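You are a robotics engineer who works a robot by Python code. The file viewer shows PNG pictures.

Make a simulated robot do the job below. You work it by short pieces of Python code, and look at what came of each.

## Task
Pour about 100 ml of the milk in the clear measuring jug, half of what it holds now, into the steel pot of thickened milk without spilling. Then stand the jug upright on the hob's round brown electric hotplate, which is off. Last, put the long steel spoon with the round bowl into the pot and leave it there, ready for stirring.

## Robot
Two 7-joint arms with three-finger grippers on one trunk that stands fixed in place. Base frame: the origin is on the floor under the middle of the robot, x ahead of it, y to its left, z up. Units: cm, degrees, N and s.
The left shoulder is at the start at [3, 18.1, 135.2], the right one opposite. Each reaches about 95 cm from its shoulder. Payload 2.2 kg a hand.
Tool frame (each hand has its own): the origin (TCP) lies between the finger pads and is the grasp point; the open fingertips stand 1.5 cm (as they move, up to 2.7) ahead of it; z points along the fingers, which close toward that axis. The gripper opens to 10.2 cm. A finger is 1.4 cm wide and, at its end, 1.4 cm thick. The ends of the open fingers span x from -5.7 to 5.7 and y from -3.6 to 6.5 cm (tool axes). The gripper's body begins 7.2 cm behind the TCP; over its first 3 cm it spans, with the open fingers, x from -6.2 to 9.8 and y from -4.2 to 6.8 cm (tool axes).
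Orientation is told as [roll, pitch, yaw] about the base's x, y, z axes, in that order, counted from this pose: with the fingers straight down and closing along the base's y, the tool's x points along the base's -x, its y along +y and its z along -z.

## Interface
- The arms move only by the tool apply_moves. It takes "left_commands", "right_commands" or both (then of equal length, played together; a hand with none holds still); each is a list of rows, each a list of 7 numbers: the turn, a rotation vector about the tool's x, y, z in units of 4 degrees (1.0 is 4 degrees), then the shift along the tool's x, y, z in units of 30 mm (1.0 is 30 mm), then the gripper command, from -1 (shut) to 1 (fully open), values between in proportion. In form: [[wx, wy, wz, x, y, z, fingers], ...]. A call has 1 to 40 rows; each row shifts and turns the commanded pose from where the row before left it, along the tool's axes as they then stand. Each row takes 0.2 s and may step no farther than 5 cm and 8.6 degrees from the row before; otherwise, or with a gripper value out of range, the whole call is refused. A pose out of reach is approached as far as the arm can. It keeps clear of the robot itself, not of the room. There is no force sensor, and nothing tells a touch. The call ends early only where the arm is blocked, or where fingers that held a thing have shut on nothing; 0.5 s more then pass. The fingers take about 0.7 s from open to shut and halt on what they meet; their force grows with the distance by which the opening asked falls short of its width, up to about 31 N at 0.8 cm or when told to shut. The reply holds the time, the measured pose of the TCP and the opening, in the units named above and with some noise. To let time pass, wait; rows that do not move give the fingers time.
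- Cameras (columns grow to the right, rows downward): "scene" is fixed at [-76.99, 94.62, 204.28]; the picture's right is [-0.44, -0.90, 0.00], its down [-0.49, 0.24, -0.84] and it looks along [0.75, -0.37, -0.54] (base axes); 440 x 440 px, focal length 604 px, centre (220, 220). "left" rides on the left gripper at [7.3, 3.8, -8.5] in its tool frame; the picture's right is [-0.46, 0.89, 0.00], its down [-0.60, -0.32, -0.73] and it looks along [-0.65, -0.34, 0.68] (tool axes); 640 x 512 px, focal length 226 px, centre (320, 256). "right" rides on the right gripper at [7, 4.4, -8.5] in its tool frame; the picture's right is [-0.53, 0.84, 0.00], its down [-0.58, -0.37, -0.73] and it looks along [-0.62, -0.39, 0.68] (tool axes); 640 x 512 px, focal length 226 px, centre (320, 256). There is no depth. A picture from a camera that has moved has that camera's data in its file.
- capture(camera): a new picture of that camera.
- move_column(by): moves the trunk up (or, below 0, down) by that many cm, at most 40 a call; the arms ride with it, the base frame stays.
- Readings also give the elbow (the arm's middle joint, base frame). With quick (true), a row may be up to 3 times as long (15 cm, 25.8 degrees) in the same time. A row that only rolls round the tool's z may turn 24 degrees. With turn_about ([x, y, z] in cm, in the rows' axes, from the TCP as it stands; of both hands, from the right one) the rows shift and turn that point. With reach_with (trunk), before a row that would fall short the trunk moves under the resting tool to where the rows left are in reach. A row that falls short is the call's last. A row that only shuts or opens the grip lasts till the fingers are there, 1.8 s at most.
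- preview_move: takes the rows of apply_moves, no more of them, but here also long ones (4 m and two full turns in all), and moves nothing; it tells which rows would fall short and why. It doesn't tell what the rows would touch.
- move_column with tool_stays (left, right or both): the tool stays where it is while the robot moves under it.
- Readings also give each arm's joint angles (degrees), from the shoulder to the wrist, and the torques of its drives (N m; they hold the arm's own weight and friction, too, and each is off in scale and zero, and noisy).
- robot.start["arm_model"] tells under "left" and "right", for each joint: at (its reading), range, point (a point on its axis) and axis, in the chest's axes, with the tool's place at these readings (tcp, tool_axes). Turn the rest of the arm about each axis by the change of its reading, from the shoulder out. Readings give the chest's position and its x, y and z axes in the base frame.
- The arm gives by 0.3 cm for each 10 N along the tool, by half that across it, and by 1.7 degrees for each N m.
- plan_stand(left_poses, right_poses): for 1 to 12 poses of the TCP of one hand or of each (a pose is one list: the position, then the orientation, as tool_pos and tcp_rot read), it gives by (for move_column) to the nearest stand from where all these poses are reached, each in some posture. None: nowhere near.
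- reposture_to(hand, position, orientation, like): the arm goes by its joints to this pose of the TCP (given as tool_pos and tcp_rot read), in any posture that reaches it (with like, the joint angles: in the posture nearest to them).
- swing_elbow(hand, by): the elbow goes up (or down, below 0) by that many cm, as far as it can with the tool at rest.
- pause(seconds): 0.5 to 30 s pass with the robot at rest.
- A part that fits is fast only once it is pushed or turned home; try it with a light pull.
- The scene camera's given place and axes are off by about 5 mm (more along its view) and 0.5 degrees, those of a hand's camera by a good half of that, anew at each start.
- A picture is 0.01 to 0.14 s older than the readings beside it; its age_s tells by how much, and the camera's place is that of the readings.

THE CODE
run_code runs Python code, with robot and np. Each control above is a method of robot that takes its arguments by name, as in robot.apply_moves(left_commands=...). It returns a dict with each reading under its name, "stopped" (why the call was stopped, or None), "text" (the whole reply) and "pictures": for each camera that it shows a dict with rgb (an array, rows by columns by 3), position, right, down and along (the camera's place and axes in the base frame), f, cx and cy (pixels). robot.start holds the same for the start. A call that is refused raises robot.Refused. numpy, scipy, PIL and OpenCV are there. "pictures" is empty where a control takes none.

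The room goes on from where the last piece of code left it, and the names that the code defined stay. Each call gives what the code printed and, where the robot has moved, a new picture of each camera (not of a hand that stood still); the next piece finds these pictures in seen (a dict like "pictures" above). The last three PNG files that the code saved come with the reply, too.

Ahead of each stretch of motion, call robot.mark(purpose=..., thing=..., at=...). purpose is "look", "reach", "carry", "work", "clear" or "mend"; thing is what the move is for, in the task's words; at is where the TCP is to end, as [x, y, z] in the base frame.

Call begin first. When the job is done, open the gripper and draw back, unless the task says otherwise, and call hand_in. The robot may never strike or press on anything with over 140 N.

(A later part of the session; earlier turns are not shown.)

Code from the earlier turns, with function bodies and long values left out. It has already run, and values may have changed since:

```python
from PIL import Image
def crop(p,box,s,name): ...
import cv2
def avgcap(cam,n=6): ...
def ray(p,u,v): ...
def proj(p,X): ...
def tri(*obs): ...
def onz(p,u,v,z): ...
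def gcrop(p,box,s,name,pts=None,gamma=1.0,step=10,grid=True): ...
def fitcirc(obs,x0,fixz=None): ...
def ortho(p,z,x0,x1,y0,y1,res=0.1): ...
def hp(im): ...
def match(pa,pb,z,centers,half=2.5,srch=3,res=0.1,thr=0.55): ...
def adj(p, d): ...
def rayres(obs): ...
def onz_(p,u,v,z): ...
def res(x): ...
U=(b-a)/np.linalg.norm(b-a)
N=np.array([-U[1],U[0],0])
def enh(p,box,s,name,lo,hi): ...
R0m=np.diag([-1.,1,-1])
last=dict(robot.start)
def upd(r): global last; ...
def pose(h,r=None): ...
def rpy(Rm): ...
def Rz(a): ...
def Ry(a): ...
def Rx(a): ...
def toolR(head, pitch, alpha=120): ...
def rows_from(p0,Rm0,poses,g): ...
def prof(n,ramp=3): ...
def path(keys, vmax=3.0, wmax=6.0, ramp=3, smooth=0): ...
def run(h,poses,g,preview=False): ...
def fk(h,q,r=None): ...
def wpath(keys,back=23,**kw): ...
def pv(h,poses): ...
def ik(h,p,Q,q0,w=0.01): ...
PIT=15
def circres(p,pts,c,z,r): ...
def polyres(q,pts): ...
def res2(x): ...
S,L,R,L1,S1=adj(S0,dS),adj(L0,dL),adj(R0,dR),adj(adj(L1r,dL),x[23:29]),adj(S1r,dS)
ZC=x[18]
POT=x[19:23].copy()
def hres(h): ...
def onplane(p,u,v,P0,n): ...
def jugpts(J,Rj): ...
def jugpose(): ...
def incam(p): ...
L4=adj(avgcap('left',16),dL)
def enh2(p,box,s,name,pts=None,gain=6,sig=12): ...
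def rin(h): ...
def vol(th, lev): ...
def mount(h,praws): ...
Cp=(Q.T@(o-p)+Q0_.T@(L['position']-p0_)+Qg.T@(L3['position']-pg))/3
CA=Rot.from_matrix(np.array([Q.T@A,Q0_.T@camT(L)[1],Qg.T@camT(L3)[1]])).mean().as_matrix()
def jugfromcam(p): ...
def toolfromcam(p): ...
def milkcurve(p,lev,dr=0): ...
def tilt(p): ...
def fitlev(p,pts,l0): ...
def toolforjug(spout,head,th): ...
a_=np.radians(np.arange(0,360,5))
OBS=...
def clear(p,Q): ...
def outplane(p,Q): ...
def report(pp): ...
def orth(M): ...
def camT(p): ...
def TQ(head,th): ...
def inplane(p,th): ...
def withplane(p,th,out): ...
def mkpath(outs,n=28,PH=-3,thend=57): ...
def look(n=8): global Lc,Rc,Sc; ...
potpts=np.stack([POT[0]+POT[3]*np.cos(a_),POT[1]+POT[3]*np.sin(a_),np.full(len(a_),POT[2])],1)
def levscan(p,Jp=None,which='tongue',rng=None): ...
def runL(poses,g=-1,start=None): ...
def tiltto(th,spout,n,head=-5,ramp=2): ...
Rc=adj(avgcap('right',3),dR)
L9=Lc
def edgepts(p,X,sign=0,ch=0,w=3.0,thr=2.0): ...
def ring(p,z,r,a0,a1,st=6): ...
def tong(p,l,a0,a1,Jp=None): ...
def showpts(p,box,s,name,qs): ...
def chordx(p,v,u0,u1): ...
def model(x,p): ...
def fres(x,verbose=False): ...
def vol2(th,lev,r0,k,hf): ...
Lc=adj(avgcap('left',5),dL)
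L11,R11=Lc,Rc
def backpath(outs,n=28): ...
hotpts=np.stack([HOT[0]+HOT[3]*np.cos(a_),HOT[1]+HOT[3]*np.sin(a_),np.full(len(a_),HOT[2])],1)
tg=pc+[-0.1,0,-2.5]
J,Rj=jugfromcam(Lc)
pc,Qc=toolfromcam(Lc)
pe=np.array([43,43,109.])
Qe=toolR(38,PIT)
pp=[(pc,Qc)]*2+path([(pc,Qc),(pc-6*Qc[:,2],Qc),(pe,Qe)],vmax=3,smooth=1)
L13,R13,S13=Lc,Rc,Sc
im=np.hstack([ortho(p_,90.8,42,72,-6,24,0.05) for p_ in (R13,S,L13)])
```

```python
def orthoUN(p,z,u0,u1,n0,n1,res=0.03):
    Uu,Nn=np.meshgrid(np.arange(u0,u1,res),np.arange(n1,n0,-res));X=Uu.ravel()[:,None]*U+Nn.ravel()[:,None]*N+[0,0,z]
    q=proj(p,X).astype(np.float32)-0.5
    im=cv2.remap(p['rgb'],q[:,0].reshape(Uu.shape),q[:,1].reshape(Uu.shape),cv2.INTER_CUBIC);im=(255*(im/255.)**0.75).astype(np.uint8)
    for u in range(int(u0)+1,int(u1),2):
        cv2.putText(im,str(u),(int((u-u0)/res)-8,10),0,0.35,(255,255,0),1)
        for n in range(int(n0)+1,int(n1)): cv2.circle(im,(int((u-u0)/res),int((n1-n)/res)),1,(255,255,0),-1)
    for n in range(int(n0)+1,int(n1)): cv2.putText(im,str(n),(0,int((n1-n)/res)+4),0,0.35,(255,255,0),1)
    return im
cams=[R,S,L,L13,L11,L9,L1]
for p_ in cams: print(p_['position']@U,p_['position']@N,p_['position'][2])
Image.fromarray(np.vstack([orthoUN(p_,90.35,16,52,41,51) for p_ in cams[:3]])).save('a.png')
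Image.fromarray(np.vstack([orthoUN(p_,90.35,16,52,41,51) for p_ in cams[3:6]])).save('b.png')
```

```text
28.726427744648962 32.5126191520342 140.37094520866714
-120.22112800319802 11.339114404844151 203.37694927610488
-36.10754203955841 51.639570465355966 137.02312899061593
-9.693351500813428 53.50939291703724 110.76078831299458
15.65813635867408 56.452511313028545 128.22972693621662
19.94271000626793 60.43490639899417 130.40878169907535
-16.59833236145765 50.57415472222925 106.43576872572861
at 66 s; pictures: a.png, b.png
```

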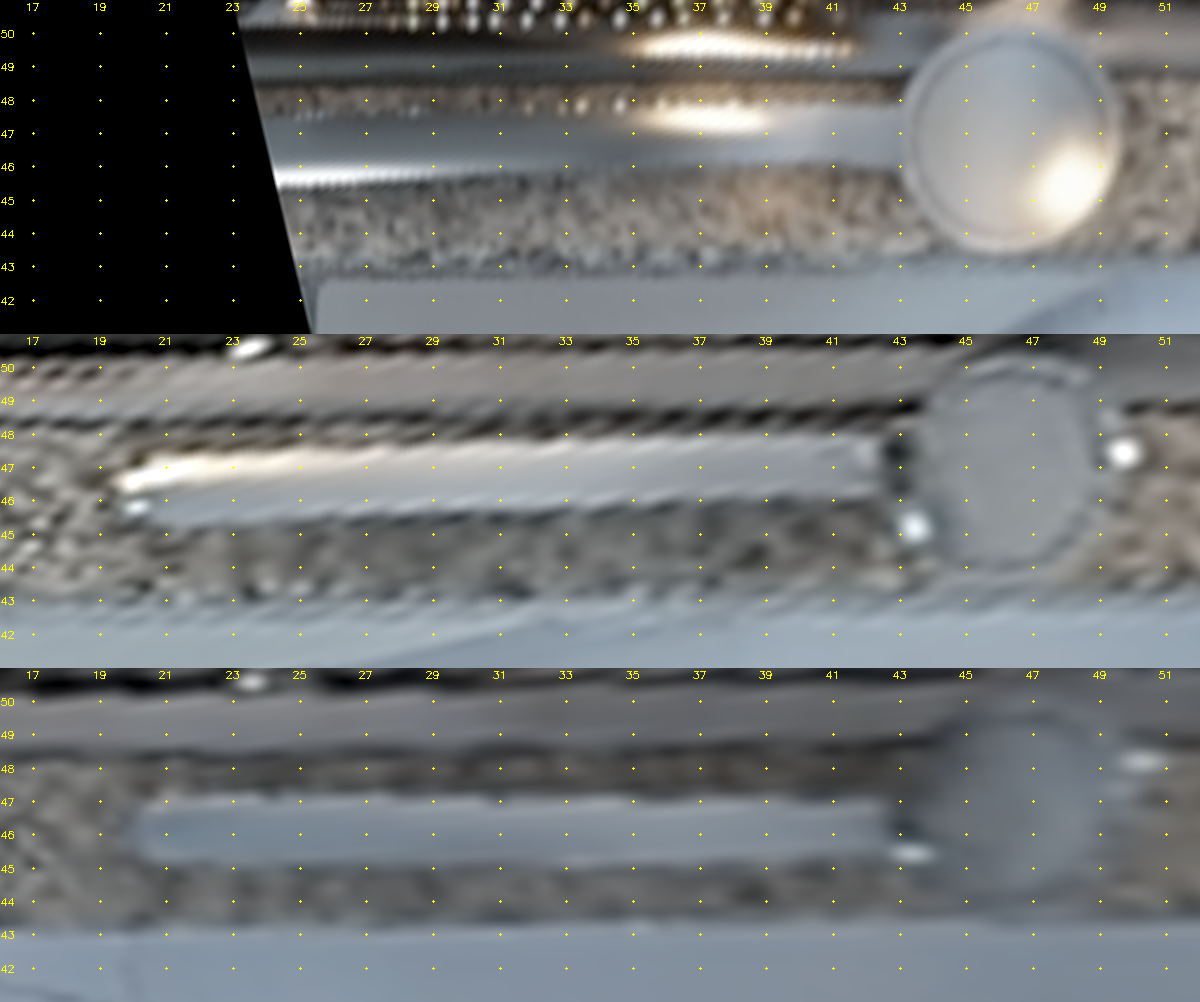

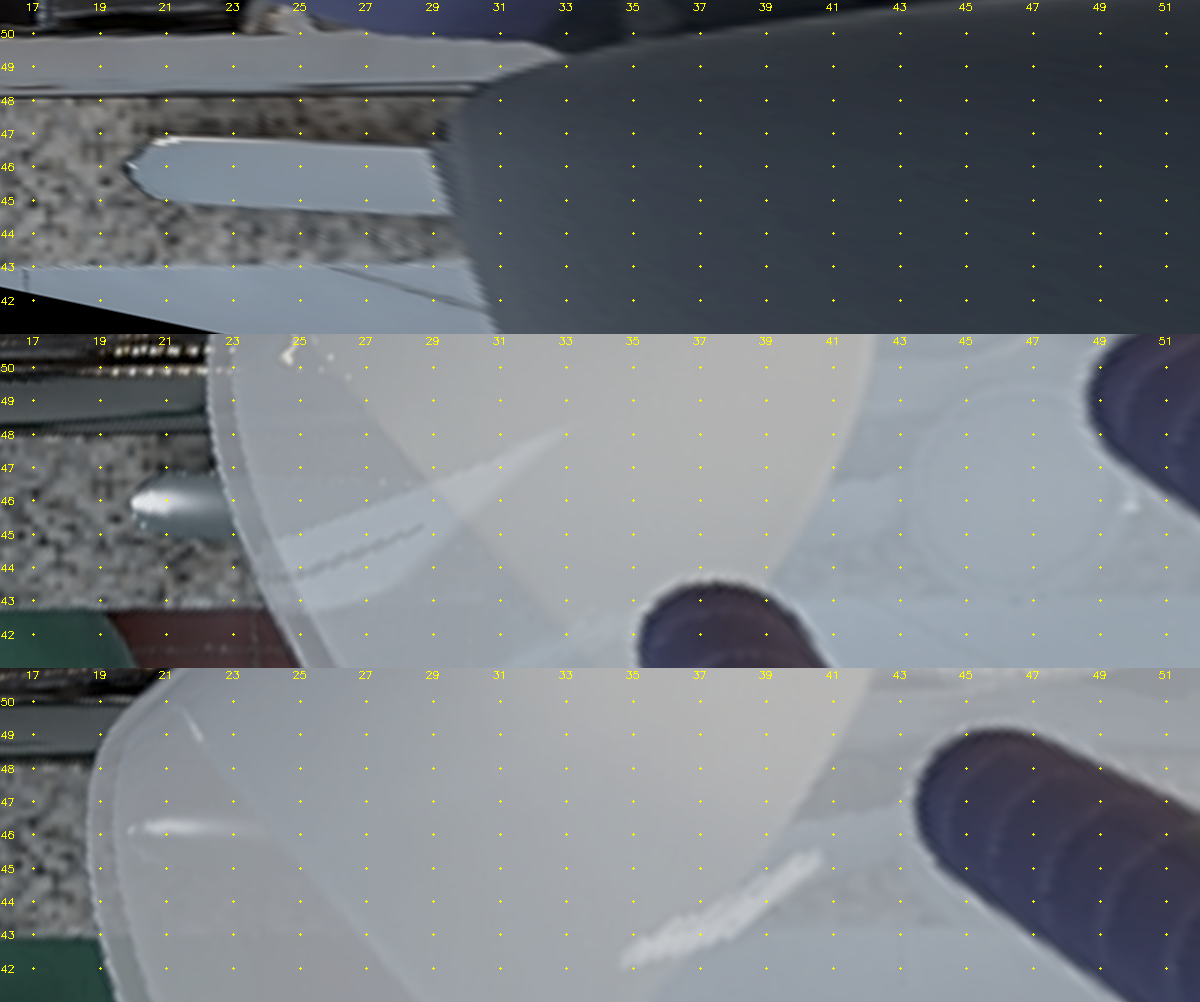

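```python
def UN(u,n,z): return u*U+n*N+np.array([0,0,z])
SH=-44.3
def spoonR(h,incl): return Rz(h)@Ry(incl)@R0m
Qs=spoonR(SH,0);Gs=UN(28,46.15-0.55,ZC+0.45+2.65);pre=Gs+[0,0,6]
qa=np.array(last['left_joint angles']);qb,e_=ik('left',pre,Qs,[0,35,45,70,-30,35,-20]);print(qb,e_)
pc,Qc=toolfromcam(Lc)
def jpath(qa,qb,n,mod=None):
    o=[]
    for t in prof(n):
        q=qa+(qb-qa)*t
        if mod: mod(q,t)
        P_,Q=fk('left',q);o.append((P_[-1],Q))
    return o
pp=jpath(qa,qb,20)
for p_,Q in pp: print(p_,Q[:,2],round(outplane(p_,Q),1),np.linalg.norm(OBS-p_,axis=1).min().round(1))
def potpose(h,incl=43):
    hv=Rz(h)[:,0];Q=spoonR(h,incl);d=-Q[:,0];tip=np.r_[POT[:2],94.8]+4.6*hv
    return tip-21.4*d-2*Q[:,2],Q
for h in (-45,-60,-75):
    p_,Q=potpose(h);print(h,p_,np.linalg.norm(p_-22.85*Q[:,2]-[3,18,135]))
    print(pv('left',pp+[(Gs,Qs),(Gs+[0,0,15],Qs),(p_+[0,0,12],spoonR(h,35)),(p_,Q),(p_-6*Q[:,2],Q)])['text'])
```

```text
[ -1.42  33.58  48.5   69.62 -37.11  34.58 -10.88] 0.002494130008102502
[ 43.41  42.13 108.62] [ 0.77  0.58 -0.27] 2.7 25.0
[ 44.85  40.92 107.94] [ 0.79  0.53 -0.31] 1.5 23.1
[ 46.99  38.81 106.9 ] [ 0.82  0.44 -0.37] -0.4 20.0
[ 49.16  36.22 105.77] [ 0.84  0.34 -0.43] -2.4 16.5
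[ 50.97  33.5  104.73] [ 0.84  0.24 -0.49] -4.2 13.3
[ 52.41  30.75 103.75] [ 0.83  0.14 -0.54] -5.5 10.6
[ 53.51  28.02 102.85] [ 0.8   0.05 -0.6 ] -6.4 8.5
[ 54.26  25.39 102.01] [ 0.76 -0.04 -0.65] -6.8 7.2
[ 54.7   22.9  101.25] [ 0.7  -0.11 -0.7 ] -6.7 6.6
[ 54.87  20.61 100.56] [ 0.64 -0.17 -0.75] -6.0 7.0
[54.82 18.57 99.95] [ 0.56 -0.21 -0.8 ] -4.8 6.9
[54.58 16.79 99.43] [ 0.49 -0.24 -0.84] -3.0 7.1
[54.22 15.3  99.01] [ 0.4  -0.25 -0.88] -0.7 7.7
[53.79 14.11 98.72] [ 0.32 -0.24 -0.92] 2.1 8.4
[53.34 13.2  98.56] [ 0.24 -0.21 -0.95] 5.4 9.1
[52.91 12.56 98.56] [ 0.16 -0.17 -0.97] 9.0 9.7
[52.54 12.16 98.74] [ 0.09 -0.12 -0.99] 13.0 10.1
[52.3  11.99 99.06] [ 0.04 -0.06 -1.  ] 16.7 10.4
[52.2  11.94 99.33] [ 0.01 -0.02 -1.  ] 19.1 10.5
[52.16 11.94 99.45] [-0. -0. -1.] 20.0 10.5
-45 [ 63.29  24.81 110.86] 71.82360530882123
left hand would fall short: row 25 (row 25: joint 6 at its end (1 is at the shoulder); short by 3.4 cm and 0.0 degrees; no clear posture reaches the last pose from here; it does with the tool turned by [16.0, -16.0, -20.0] degrees about the base axes; with reach_with the robot looks for a place from which the rows are in reach)
-60 [ 65.3   26.35 110.86] 70.67321687367806
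every row is in reach
-75 [ 67.64  27.32 110.86] 69.3092186990463
every row is in reach
at 66 s; pictures: scene
```

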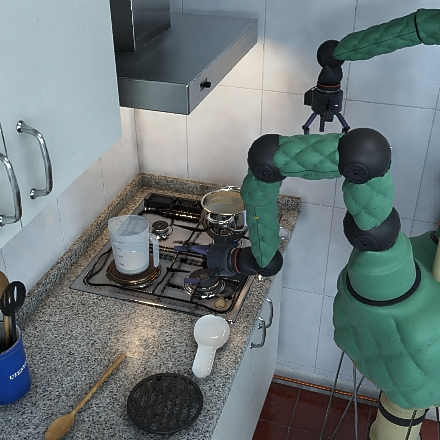

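```python
ts=prof(20)
pp2=[(p_+np.array([-5,-0.8,3.5])*np.sin(np.pi*t_),Q) for (p_,Q),t_ in zip(pp,ts)];pp2[-1]=(pre,Qs)
for p_,Q in pp2: print(p_,round(outplane(p_,Q),1),np.linalg.norm(OBS-p_,axis=1).min().round(1),p_-22.85*Q[:,2])
p_,Q=potpose(-75)
print(pv('left',pp2+[(Gs,Qs),(Gs+[0,0,15],Qs),(p_+[0,0,12],spoonR(-75,35)),(p_,Q),(p_-6*Q[:,2],Q)])['text'])
for sg in (1,-1): print(pv('left',pp2+[(pre,Qs@Rz(sg*20*i)) for i in range(1,13)])['text'][:160])
```

```text
[ 43.23  42.1  108.74] 2.6 25.1 [ 25.7   28.85 115.03]
[ 44.18  40.81 108.41] 1.1 23.5 [ 26.13  28.73 115.5 ]
[ 45.55  38.58 107.91] -1.1 21.0 [ 26.84  28.47 116.26]
[ 46.87  35.85 107.37] -3.3 18.1 [ 27.73  28.07 117.13]
[ 47.91  33.02 106.86] -5.0 15.6 [ 28.7   27.57 117.98]
[ 48.69  30.15 106.36] -6.2 13.5 [ 29.77  26.98 118.77]
[ 49.24  27.34 105.84] -6.8 11.9 [ 30.96  26.29 119.5 ]
[ 49.59  24.64 105.28] -6.9 10.8 [ 32.27  25.5  120.16]
[ 49.78  22.11 104.69] -6.6 10.4 [ 33.71  24.63 120.74]
[ 49.87  19.81 104.06] -5.7 10.7 [ 35.29  23.67 121.22]
[ 49.9   17.78 103.39] -4.3 11.3 [ 36.99  22.63 121.61]
[ 49.91  16.04 102.7 ] -2.5 12.1 [ 38.81  21.5  121.91]
[ 49.95  14.62 102.  ] -0.2 12.1 [ 40.73  20.28 122.12]
[ 50.07  13.51 101.32] 2.5 12.2 [ 42.73  18.98 122.26]
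[ 50.28  12.71 100.7 ] 5.7 12.1 [ 44.79  17.6  122.33]
[ 50.62  12.19 100.16] 9.2 11.9 [ 46.87  16.14 122.36]
[51.1  11.93 99.75] 13.1 11.5 [ 48.95  14.59 122.34]
[51.63 11.88 99.53] 16.7 11.0 [ 50.71  13.18 122.32]
[52.01 11.91 99.46] 19.1 10.6 [ 51.77  12.28 122.3 ]
[52.16 11.93 99.45] 20.0 10.5 [ 52.16  11.93 122.3 ]
every row is in reach
left hand would fall short: row 29, 30, 31, 32 (row 29: joint 7 at its end (1 is at the shoulder); short by 0.1 cm and 7.0 degrees; another posture of the arm r
left hand would fall short: row 31, 32 (row 31: joint 3, 7 at its end (1 is at the shoulder); short by 0.2 cm and 21.0 degrees; another posture of the arm reach
at 66 s; pictures: scene
```

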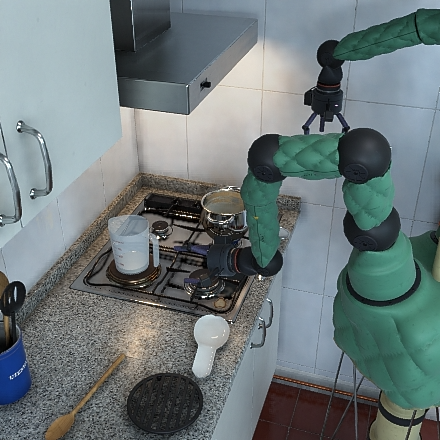

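```python
robot.mark(purpose='reach',thing='long steel spoon',at=Gs.tolist())
runL(pp2,g=np.clip(np.linspace(1,-1.2,20),0.08,1),start=(pc,Qc))
look(10);L14,R14,S14=Lc,Rc,Sc
print(toolfromcam(Lc)[0],pre,rpy(toolfromcam(Lc)[1]),Lc['position']@U,Lc['position']@N,Lc['position'][2])
Image.fromarray(np.vstack([orthoUN(p_,90.35,16,52,41,52) for p_ in (L14,R14,L13)])).save('a.png')
gcrop(Lc,(160,0,480,400),3,'b.png',step=20,gamma=0.8)
```

```text
20 rows; stopped None t 71.5 [52.27, 11.97, 99.6] w 5.3 q [-1.8, 21.7, 75.0, 46.5, -31.0, 41.6, -18.2]
[52.21 11.79 99.5 ] [52.16 11.93 99.45] [  0.04  -0.15 -44.27] 20.68842847313347 49.39944994016111 107.95703855773722
at 73 s; pictures: scene, left, a.png, b.png
```

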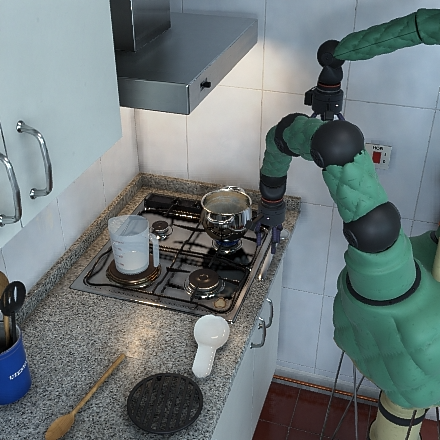

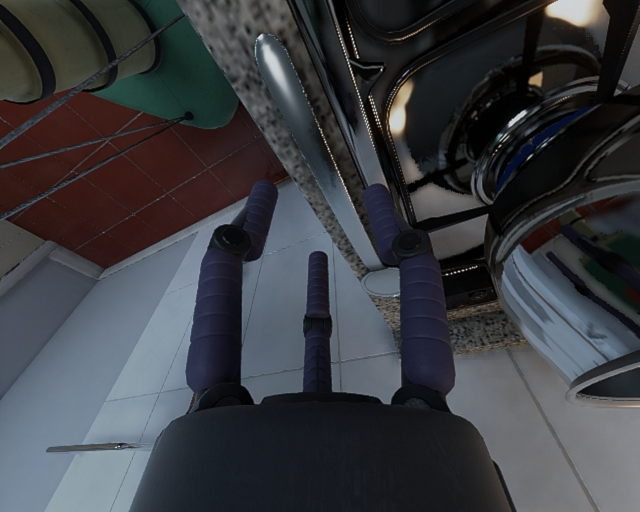

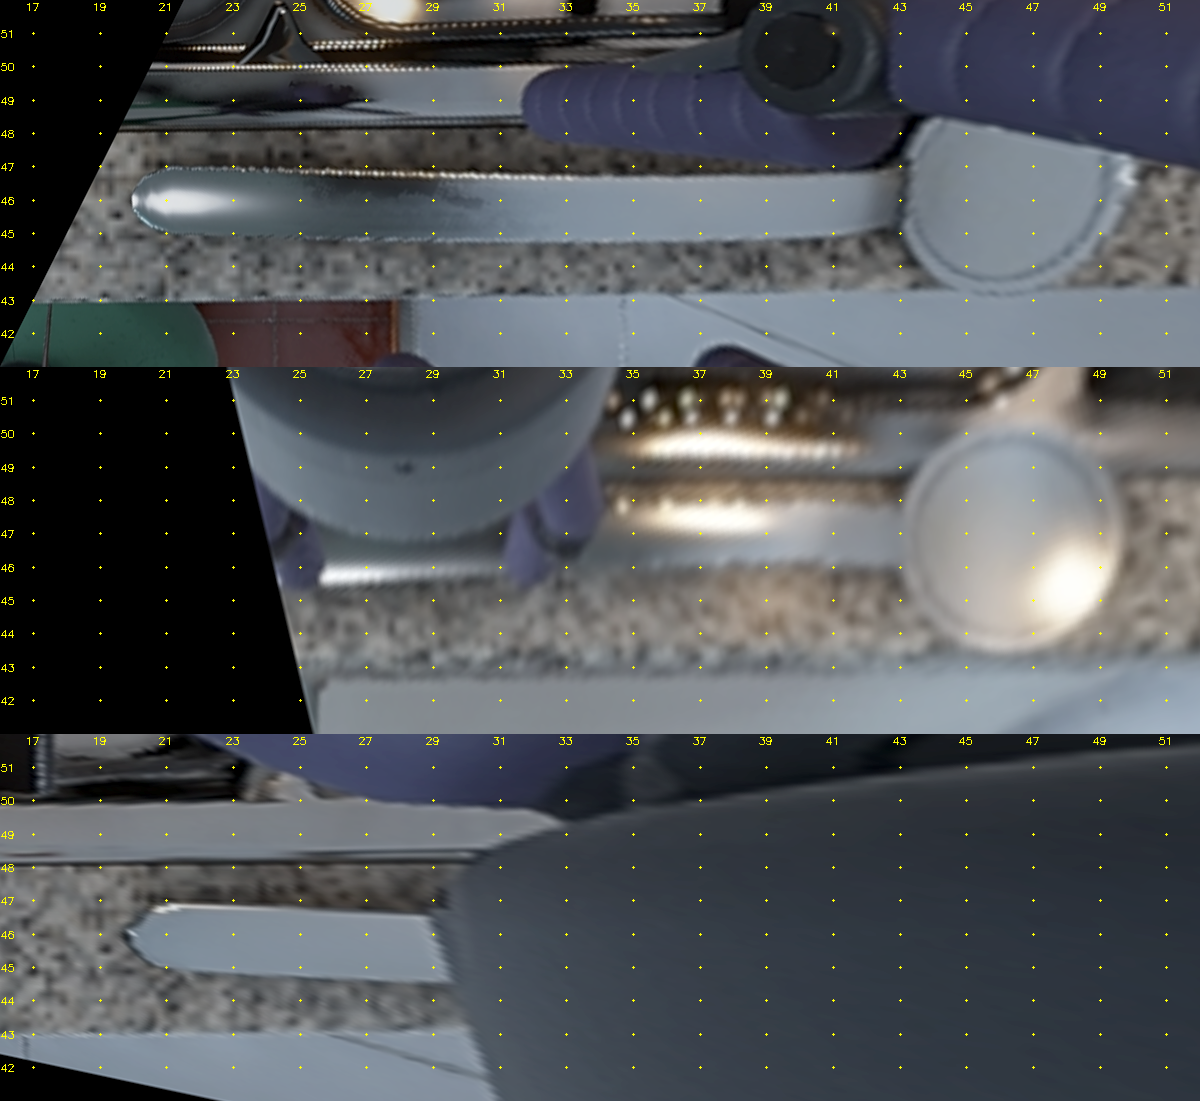

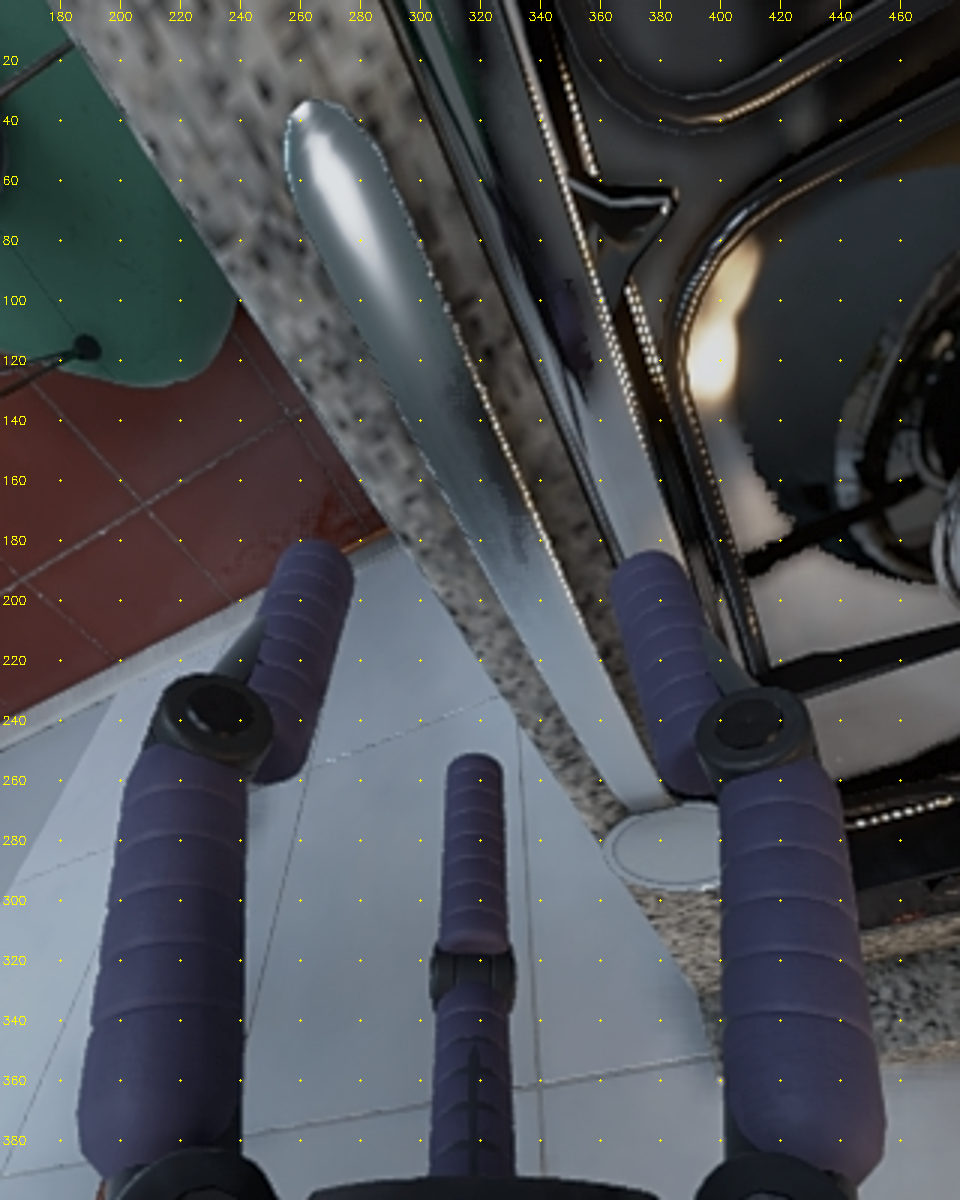

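```python
cs=[tuple(UN(u,n,0)[:2]) for u,n in [(19.3,43.9),(21,43.9),(23,43.9),(25,43.8),(27,43.8)]]
for m in match(L14,L13,90.35,cs,half=0.8,srch=1.0,res=0.04,thr=0.5): print(np.round(m[:5],2),tri((L14,*m[5]),(L13,*m[6])))
print(tri((L14,261,34.5),(L13,99,455)))
ct=dict(Lc);ct['position']=Cp;ct['right'],ct['down'],ct['along']=CA.T
def fingerpts(w,zt,rr=0.5):
    o=[]
    for ang in (90,210,330):
        c=(w/2+0.7)*np.array([np.cos(np.radians(ang)),np.sin(np.radians(ang))])
        for ph_ in (0,45,90):
            r_=0.7-rr+rr*np.cos(np.radians(ph_));z=zt-rr+rr*np.sin(np.radians(ph_))
            o+=[[c[0]+r_*np.cos(b),c[1]+r_*np.sin(b),z] for b in a_[::3]]
    return np.array(o)
ims=[]
for p_,w,zt in [(L13,10.0,1.5),(L14,5.3,2.5),(L4,2.99,2.68)]:
    q=dict(ct);q['rgb']=p_['rgb'];gcrop(q,(180,160,460,300),3,'t.png',pts=fingerpts(w,zt),grid=False);ims.append(np.array(Image.open('t.png')))
Image.fromarray(np.vstack(ims)).save('t.png')
```

```text
[44.86 16.96 -0.25  0.22  0.83] (array([44.77, 16.9 , 90.11]), [0.03, 0.03])
[46.05 15.74 -0.23  0.19  0.87] (array([45.98, 15.67, 90.14]), [0.03, 0.03])
[47.45 14.31 -0.21  0.13  0.61] (array([47.39, 14.23, 90.17]), [0.04, 0.04])
[48.78 12.82 -0.22  0.09  0.66] (array([48.72, 12.71, 90.18]), [0.06, 0.06])
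[50.18 11.39 -0.18  0.04  0.65] (array([50.14, 11.29, 90.22]), [0.06, 0.06])
(array([46.66, 17.86, 90.44]), [0.28, 0.28])
at 73 s; pictures: t.png
```

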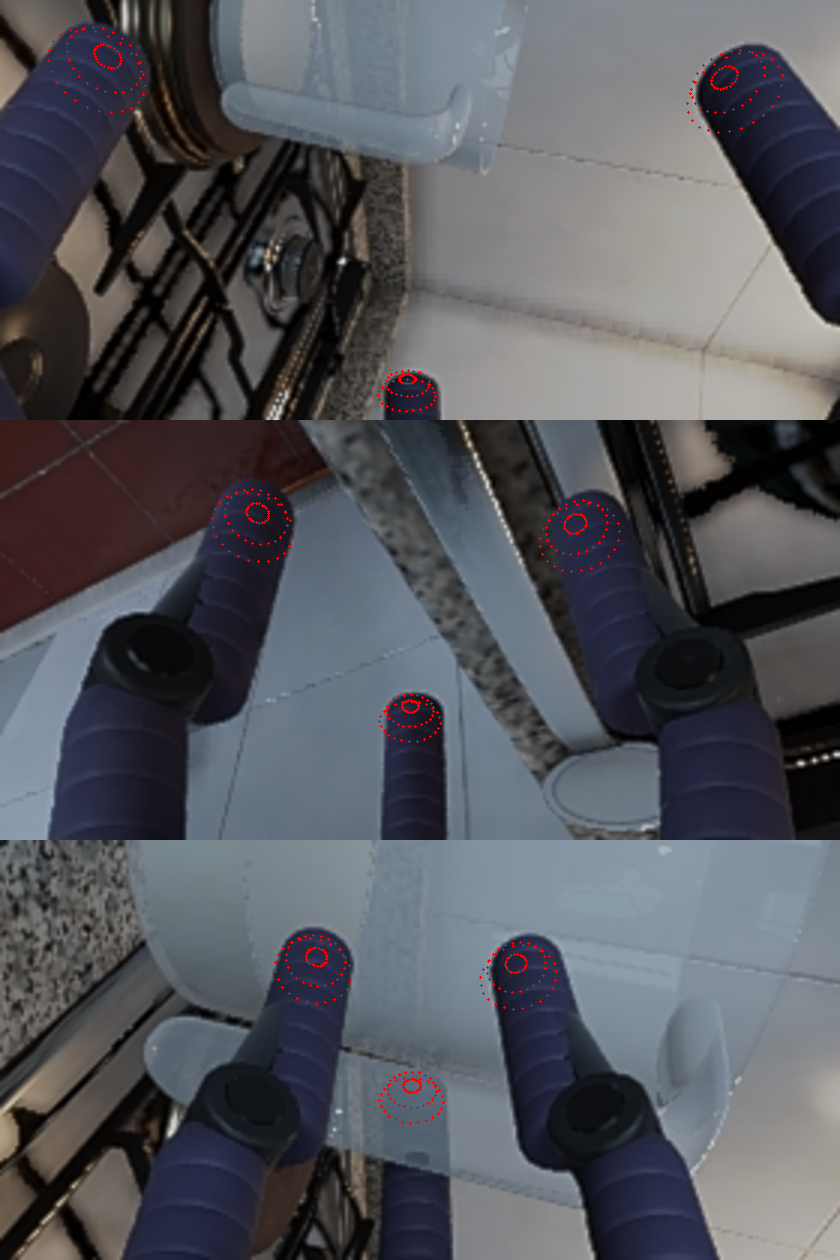

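```python
Qs=spoonR(SH,-4);tipc=UN(28.7,45.37,90.25+0.35);Gs=tipc-2.7*Qs[:,2];print(Gs)
pc,Qc=toolfromcam(Lc)
robot.mark(purpose='reach',thing='long steel spoon',at=Gs.tolist())
pp=path([(pc,Qc),(Gs+[0,0,0.5],Qs)],vmax=1.5,ramp=2)
runL(pp,g=0.0,start=(pc,Qc))
look(10);L15=Lc
pc,Qc=toolfromcam(Lc);print(pc,pc@U,pc@N,rpy(Qc))
Image.fromarray(np.vstack([orthoUN(p_,z_,16,52,42,51) for z_ in (90.25,91.35) for p_ in (L14,L15)])).save('a.png')
gcrop(Lc,(200,40,460,360),3,'b.png',step=20,gamma=0.8)
```

```text
[52.35 11.41 93.29]
6 rows; stopped None t 74.8 [52.4, 11.49, 93.77] w 4.83 q [1.4, 28.6, 75.8, 43.2, -32.6, 32.9, -18.6]
[52.33 11.57 93.87] 28.37259459497314 45.46586925827295 [ -0.02  -4.22 -44.28]
at 75 s; pictures: scene, left, a.png, b.png
```

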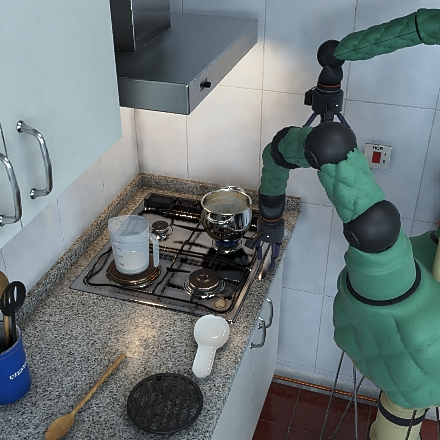

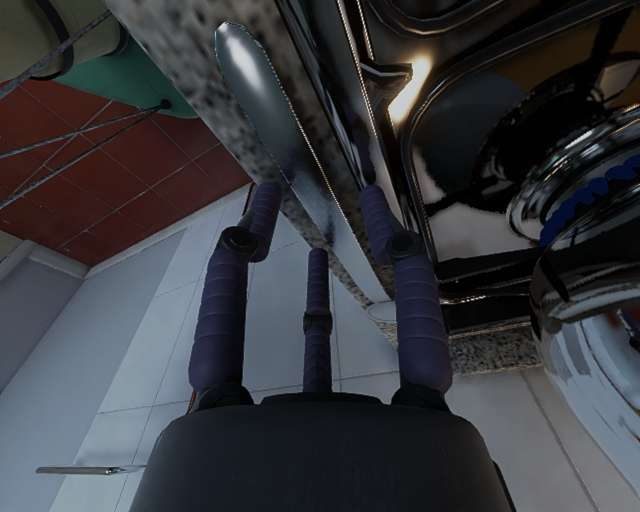

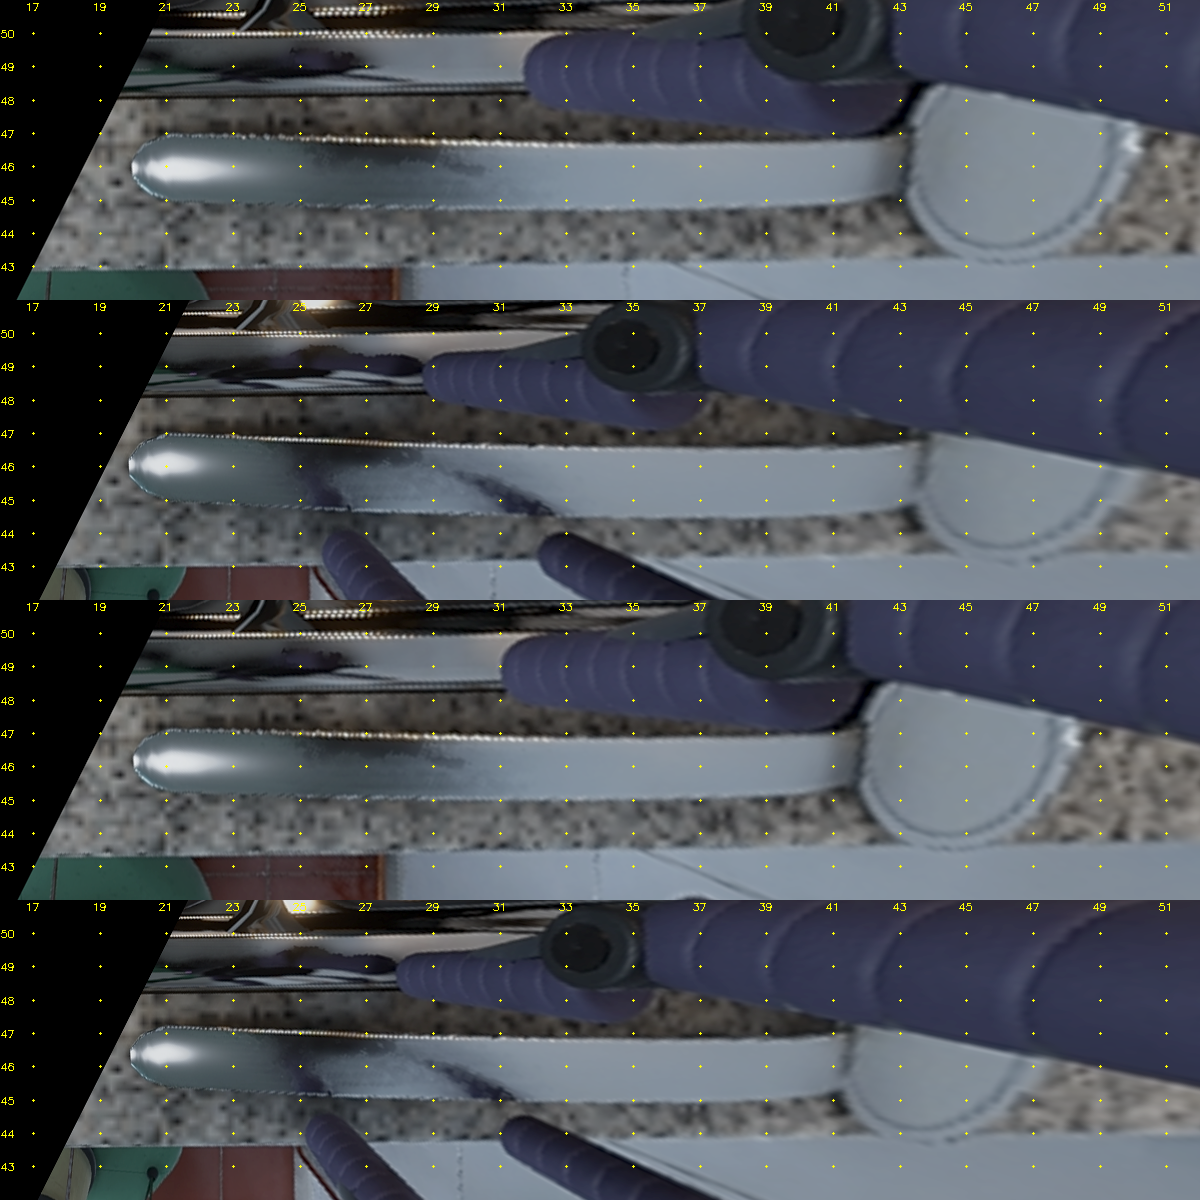

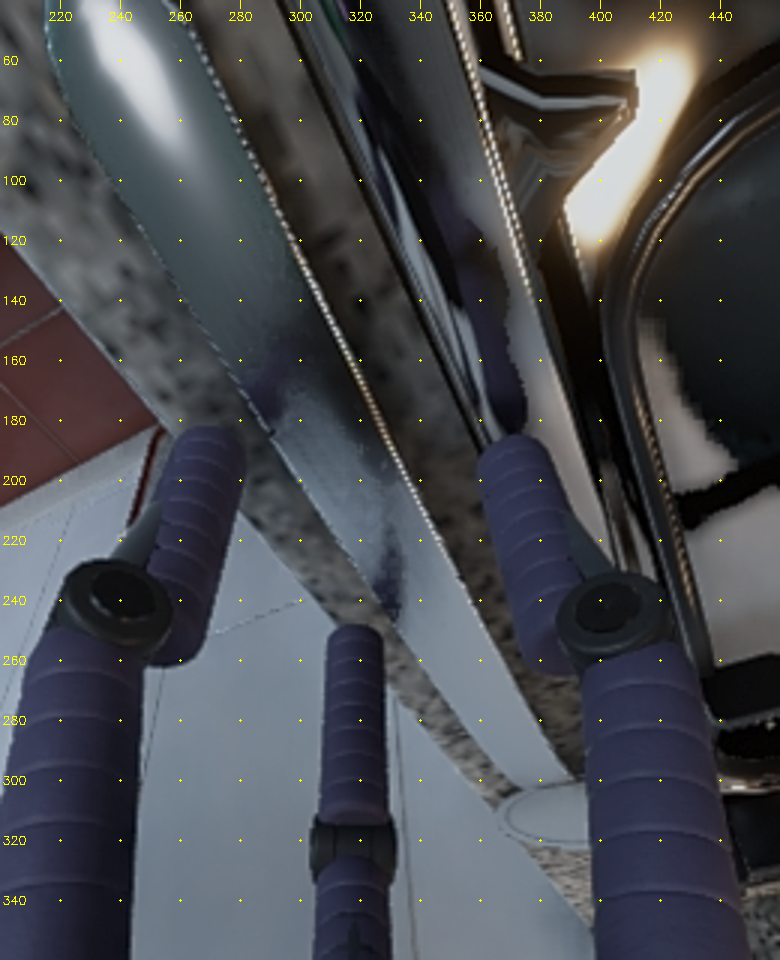

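```python
tg=pc-0.08*N+[0,0,-0.55]
runL([(pc,Qc),(pc+(tg-pc)*0.5,Qc),(tg,Qc),(tg,Qc),(tg,Qc),(tg,Qc)],g=[-0.22,-0.22,-0.22,-0.22,-1,-1],start=(pc,Qc))
look(6);L16=Lc
pc,Qc=toolfromcam(Lc);print(pc,pc@U,pc@N,rpy(Qc),last['left_joint torques'])
gcrop(Lc,(200,20,460,360),3,'b.png',step=20,gamma=0.8)
```

```text
6 rows; stopped None t 77.3 [52.44, 11.49, 93.26] w 2.68 q [1.6, 29.6, 75.7, 42.7, -32.7, 32.7, -18.5]
[52.4  11.42 93.36] 28.52966567966991 45.40853569328762 [ -0.15  -4.25 -44.21] [-6.35, -18.64, -11.64, -5.28, -0.17, -0.1, -0.18]
at 77 s; pictures: scene, left, b.png
```

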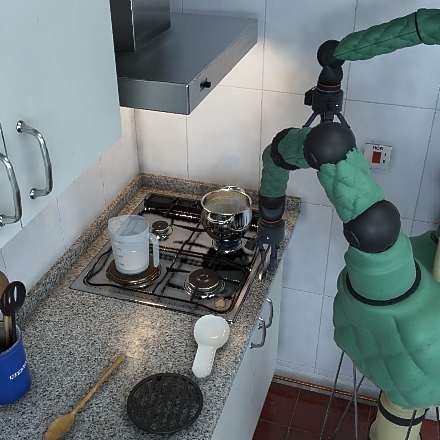

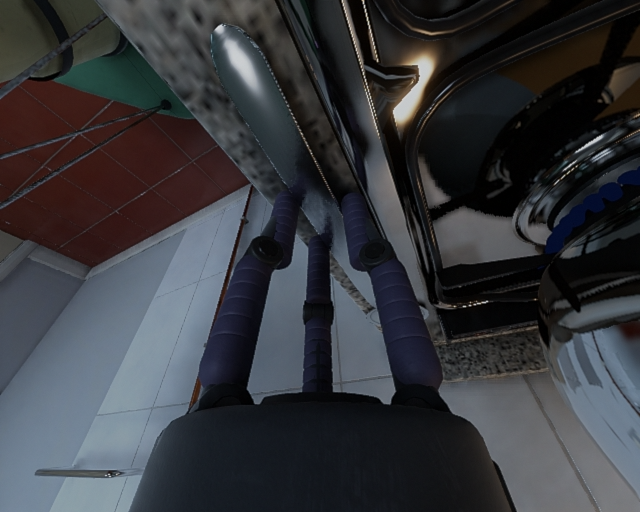

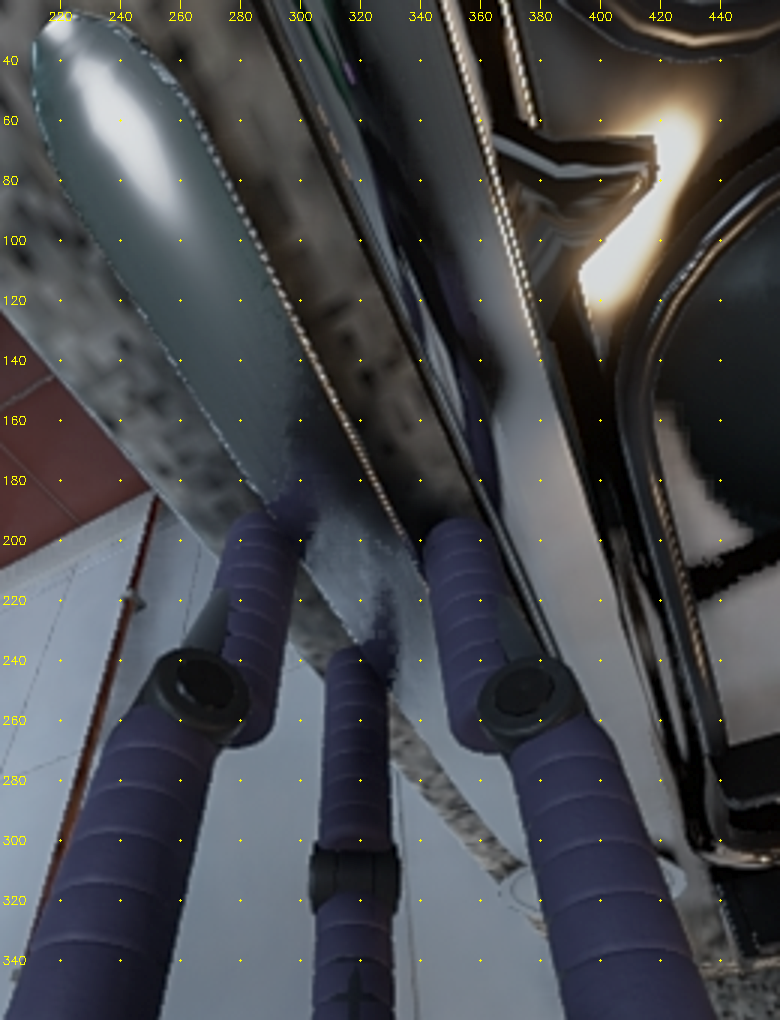

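```python
pg2,Qg2=pc,Qc
us=np.array([20,23,26,29,32,35,38,41,43.]);hs=np.array([0.15,0.5,0.85,1.15,1.45,1.65,1.65,1.35,0.9])
cl=np.array([UN(u,45.95+0.02*(u-26),90.25+h) for u,h in zip(us,hs)])
bw=np.array([UN(46.0+3.25*np.cos(b),46.5+3.25*np.sin(b),90.9) for b in a_[::3]])
SPN=(np.vstack([cl,bw])-pg2)@Qg2
robot.mark(purpose='carry',thing='long steel spoon',at=(pc+[0,0,6]).tolist())
runL(path([(pc,Qc),(pc+[0,0,6],Qc)],vmax=1.8,ramp=2),start=(pc,Qc))
look(6);L17,R17=Lc,Rc
pc,Qc=toolfromcam(Lc);print(pc)
gcrop(Lc,(200,20,460,360),3,'a.png',step=20,gamma=0.8,pts=SPN@Qc.T+pc)
gcrop(Rc,(320,0,640,256),4,'b.png',step=20,pts=SPN@Qc.T+pc)
gcrop(Sc,(190,170,320,300),7,'c.png',step=20,pts=SPN@Qc.T+pc)
```

```text
6 rows; stopped None t 79.3 [52.29, 11.5, 99.16] w 2.68 q [-0.9, 19.7, 77.2, 47.0, -29.3, 37.1, -20.2]
[52.27 11.6  99.3 ]
at 81 s; pictures: scene, left, a.png, b.png, c.png
```

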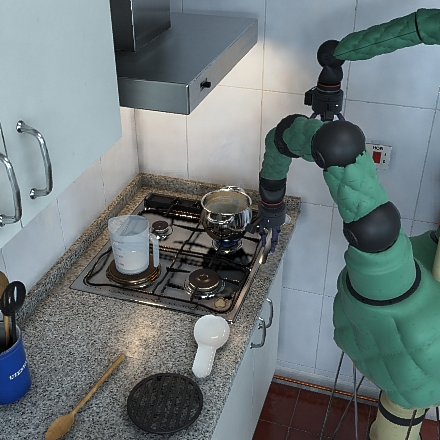

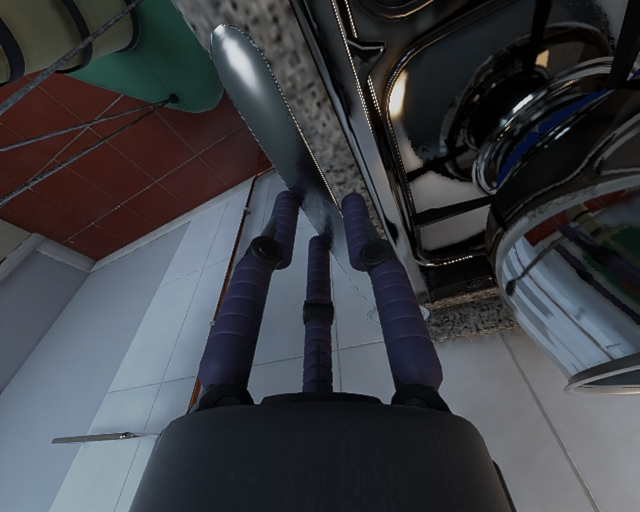

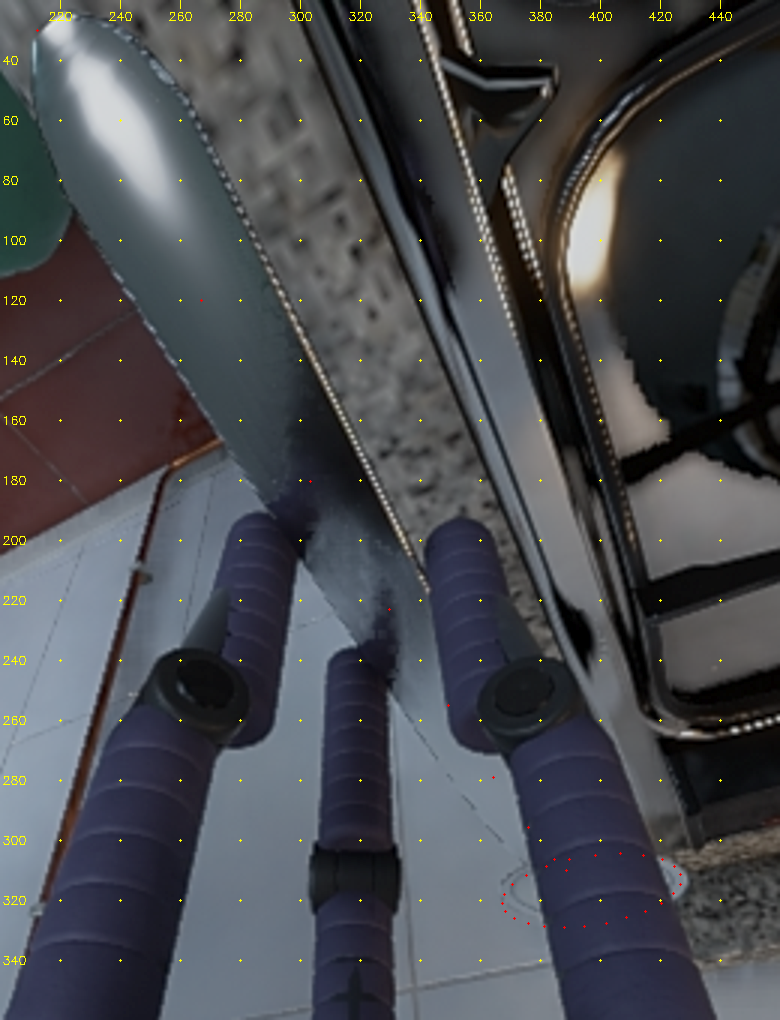

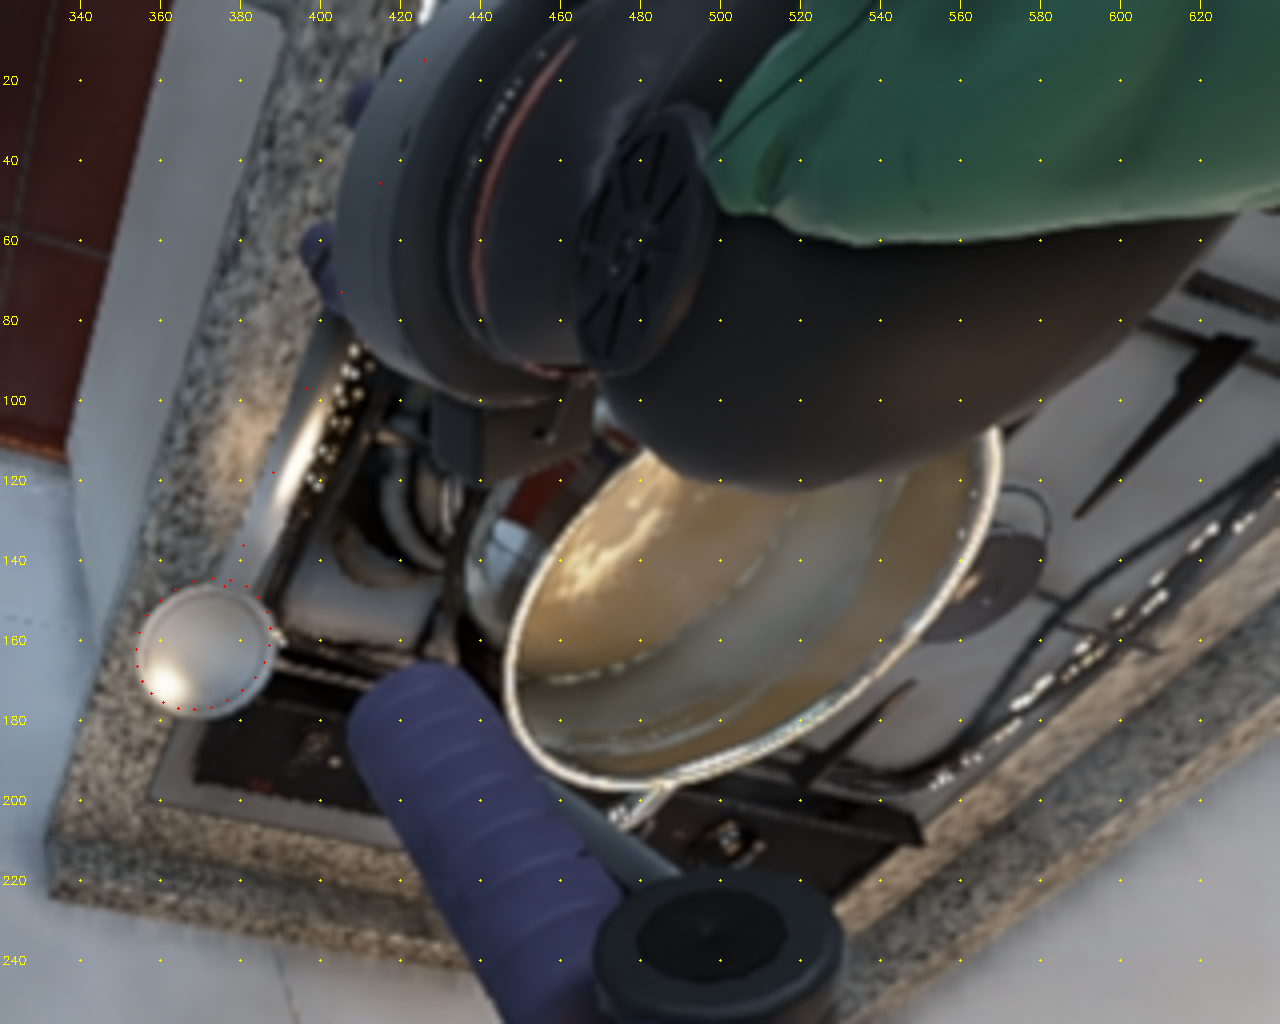

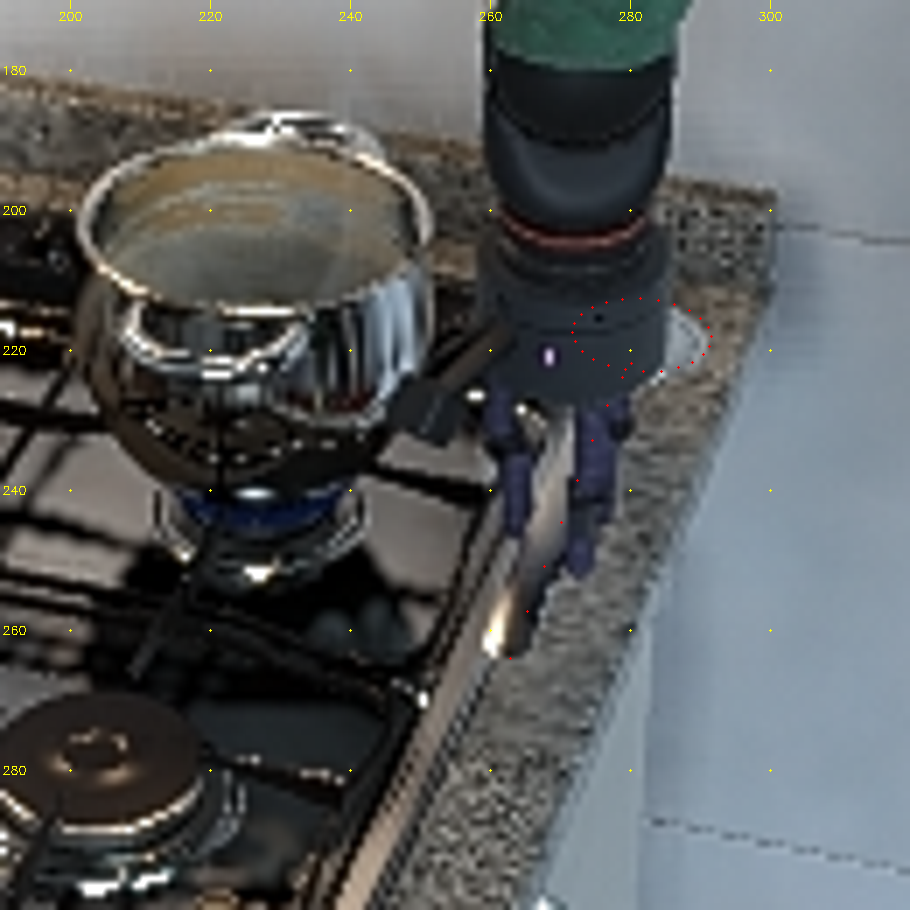

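```python
def envelope(p,pts,zs):
    return np.array([min(np.hypot(*(onz_(p,u,v,z)[:2]-POT[:2])) for u,v in pts) for z in zs])
def dens(pts):
    pts=np.array(pts,float);t=np.linspace(0,len(pts)-1,80);return np.stack([np.interp(t,np.arange(len(pts)),pts[:,i]) for i in (0,1)],1)
zs=np.arange(93,106,1.)
print(zs)
print(envelope(L13,dens([(232,360),(234,348),(238,336),(243,326),(249,320),(252,318.5),(256,314.5),(262,312),(275,310),(290,310.5),(300,312),(307,315)]),zs))
print(envelope(S,dens([(201,208),(200.5,218),(203,227),(208,233.5),(215,239),(226,241.7),(238,239.5),(244,235),(249,227),(251.5,218),(251.5,208)]),zs))
mk=[(450,168.5),(460,170),(470,168),(480,164),(500,150),(512,135),(521,118),(523,103),(521,94)]
print(fitcirc([(R13,mk)],[70,18,97,7],fixz=97))
for z in (95,96,97,98,99): print(z,np.array([np.hypot(*(onz_(R13,u,v,z)[:2]-POT[:2])) for u,v in mk]))
gcrop(L16,(480,90,640,512),3,'a.png',step=20,gamma=0.6)
gcrop(L14,(440,40,640,420),3,'b.png',step=20,gamma=0.6)
```

```text
[ 93.  94.  95.  96.  97.  98.  99. 100. 101. 102. 103. 104. 105.]
[ 4.24  5.41  6.26  6.67  7.09  7.37  7.56  7.8   7.9   8.02  7.89  8.15 11.79]
[4.19 5.53 6.43 7.02 7.48 7.7  7.91 8.06 8.04 8.01 7.98 8.08 8.49]
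(array([69.82, 17.6 , 97.11,  7.09]), np.float64(0.06))
95 [7.75 8.16 8.28 8.36 8.38 8.13 8.04 7.77 7.58]
96 [7.36 7.58 7.58 7.57 7.51 7.3  7.34 7.25 7.2 ]
97 [7.03 7.05 6.91 6.79 6.64 6.48 6.67 6.78 6.88]
98 [6.77 6.58 6.28 6.04 5.77 5.68 6.04 6.37 6.64]
99 [6.59 6.18 5.71 5.32 4.9  4.89 5.46 6.04 6.48]
at 81 s; pictures: a.png, b.png
```

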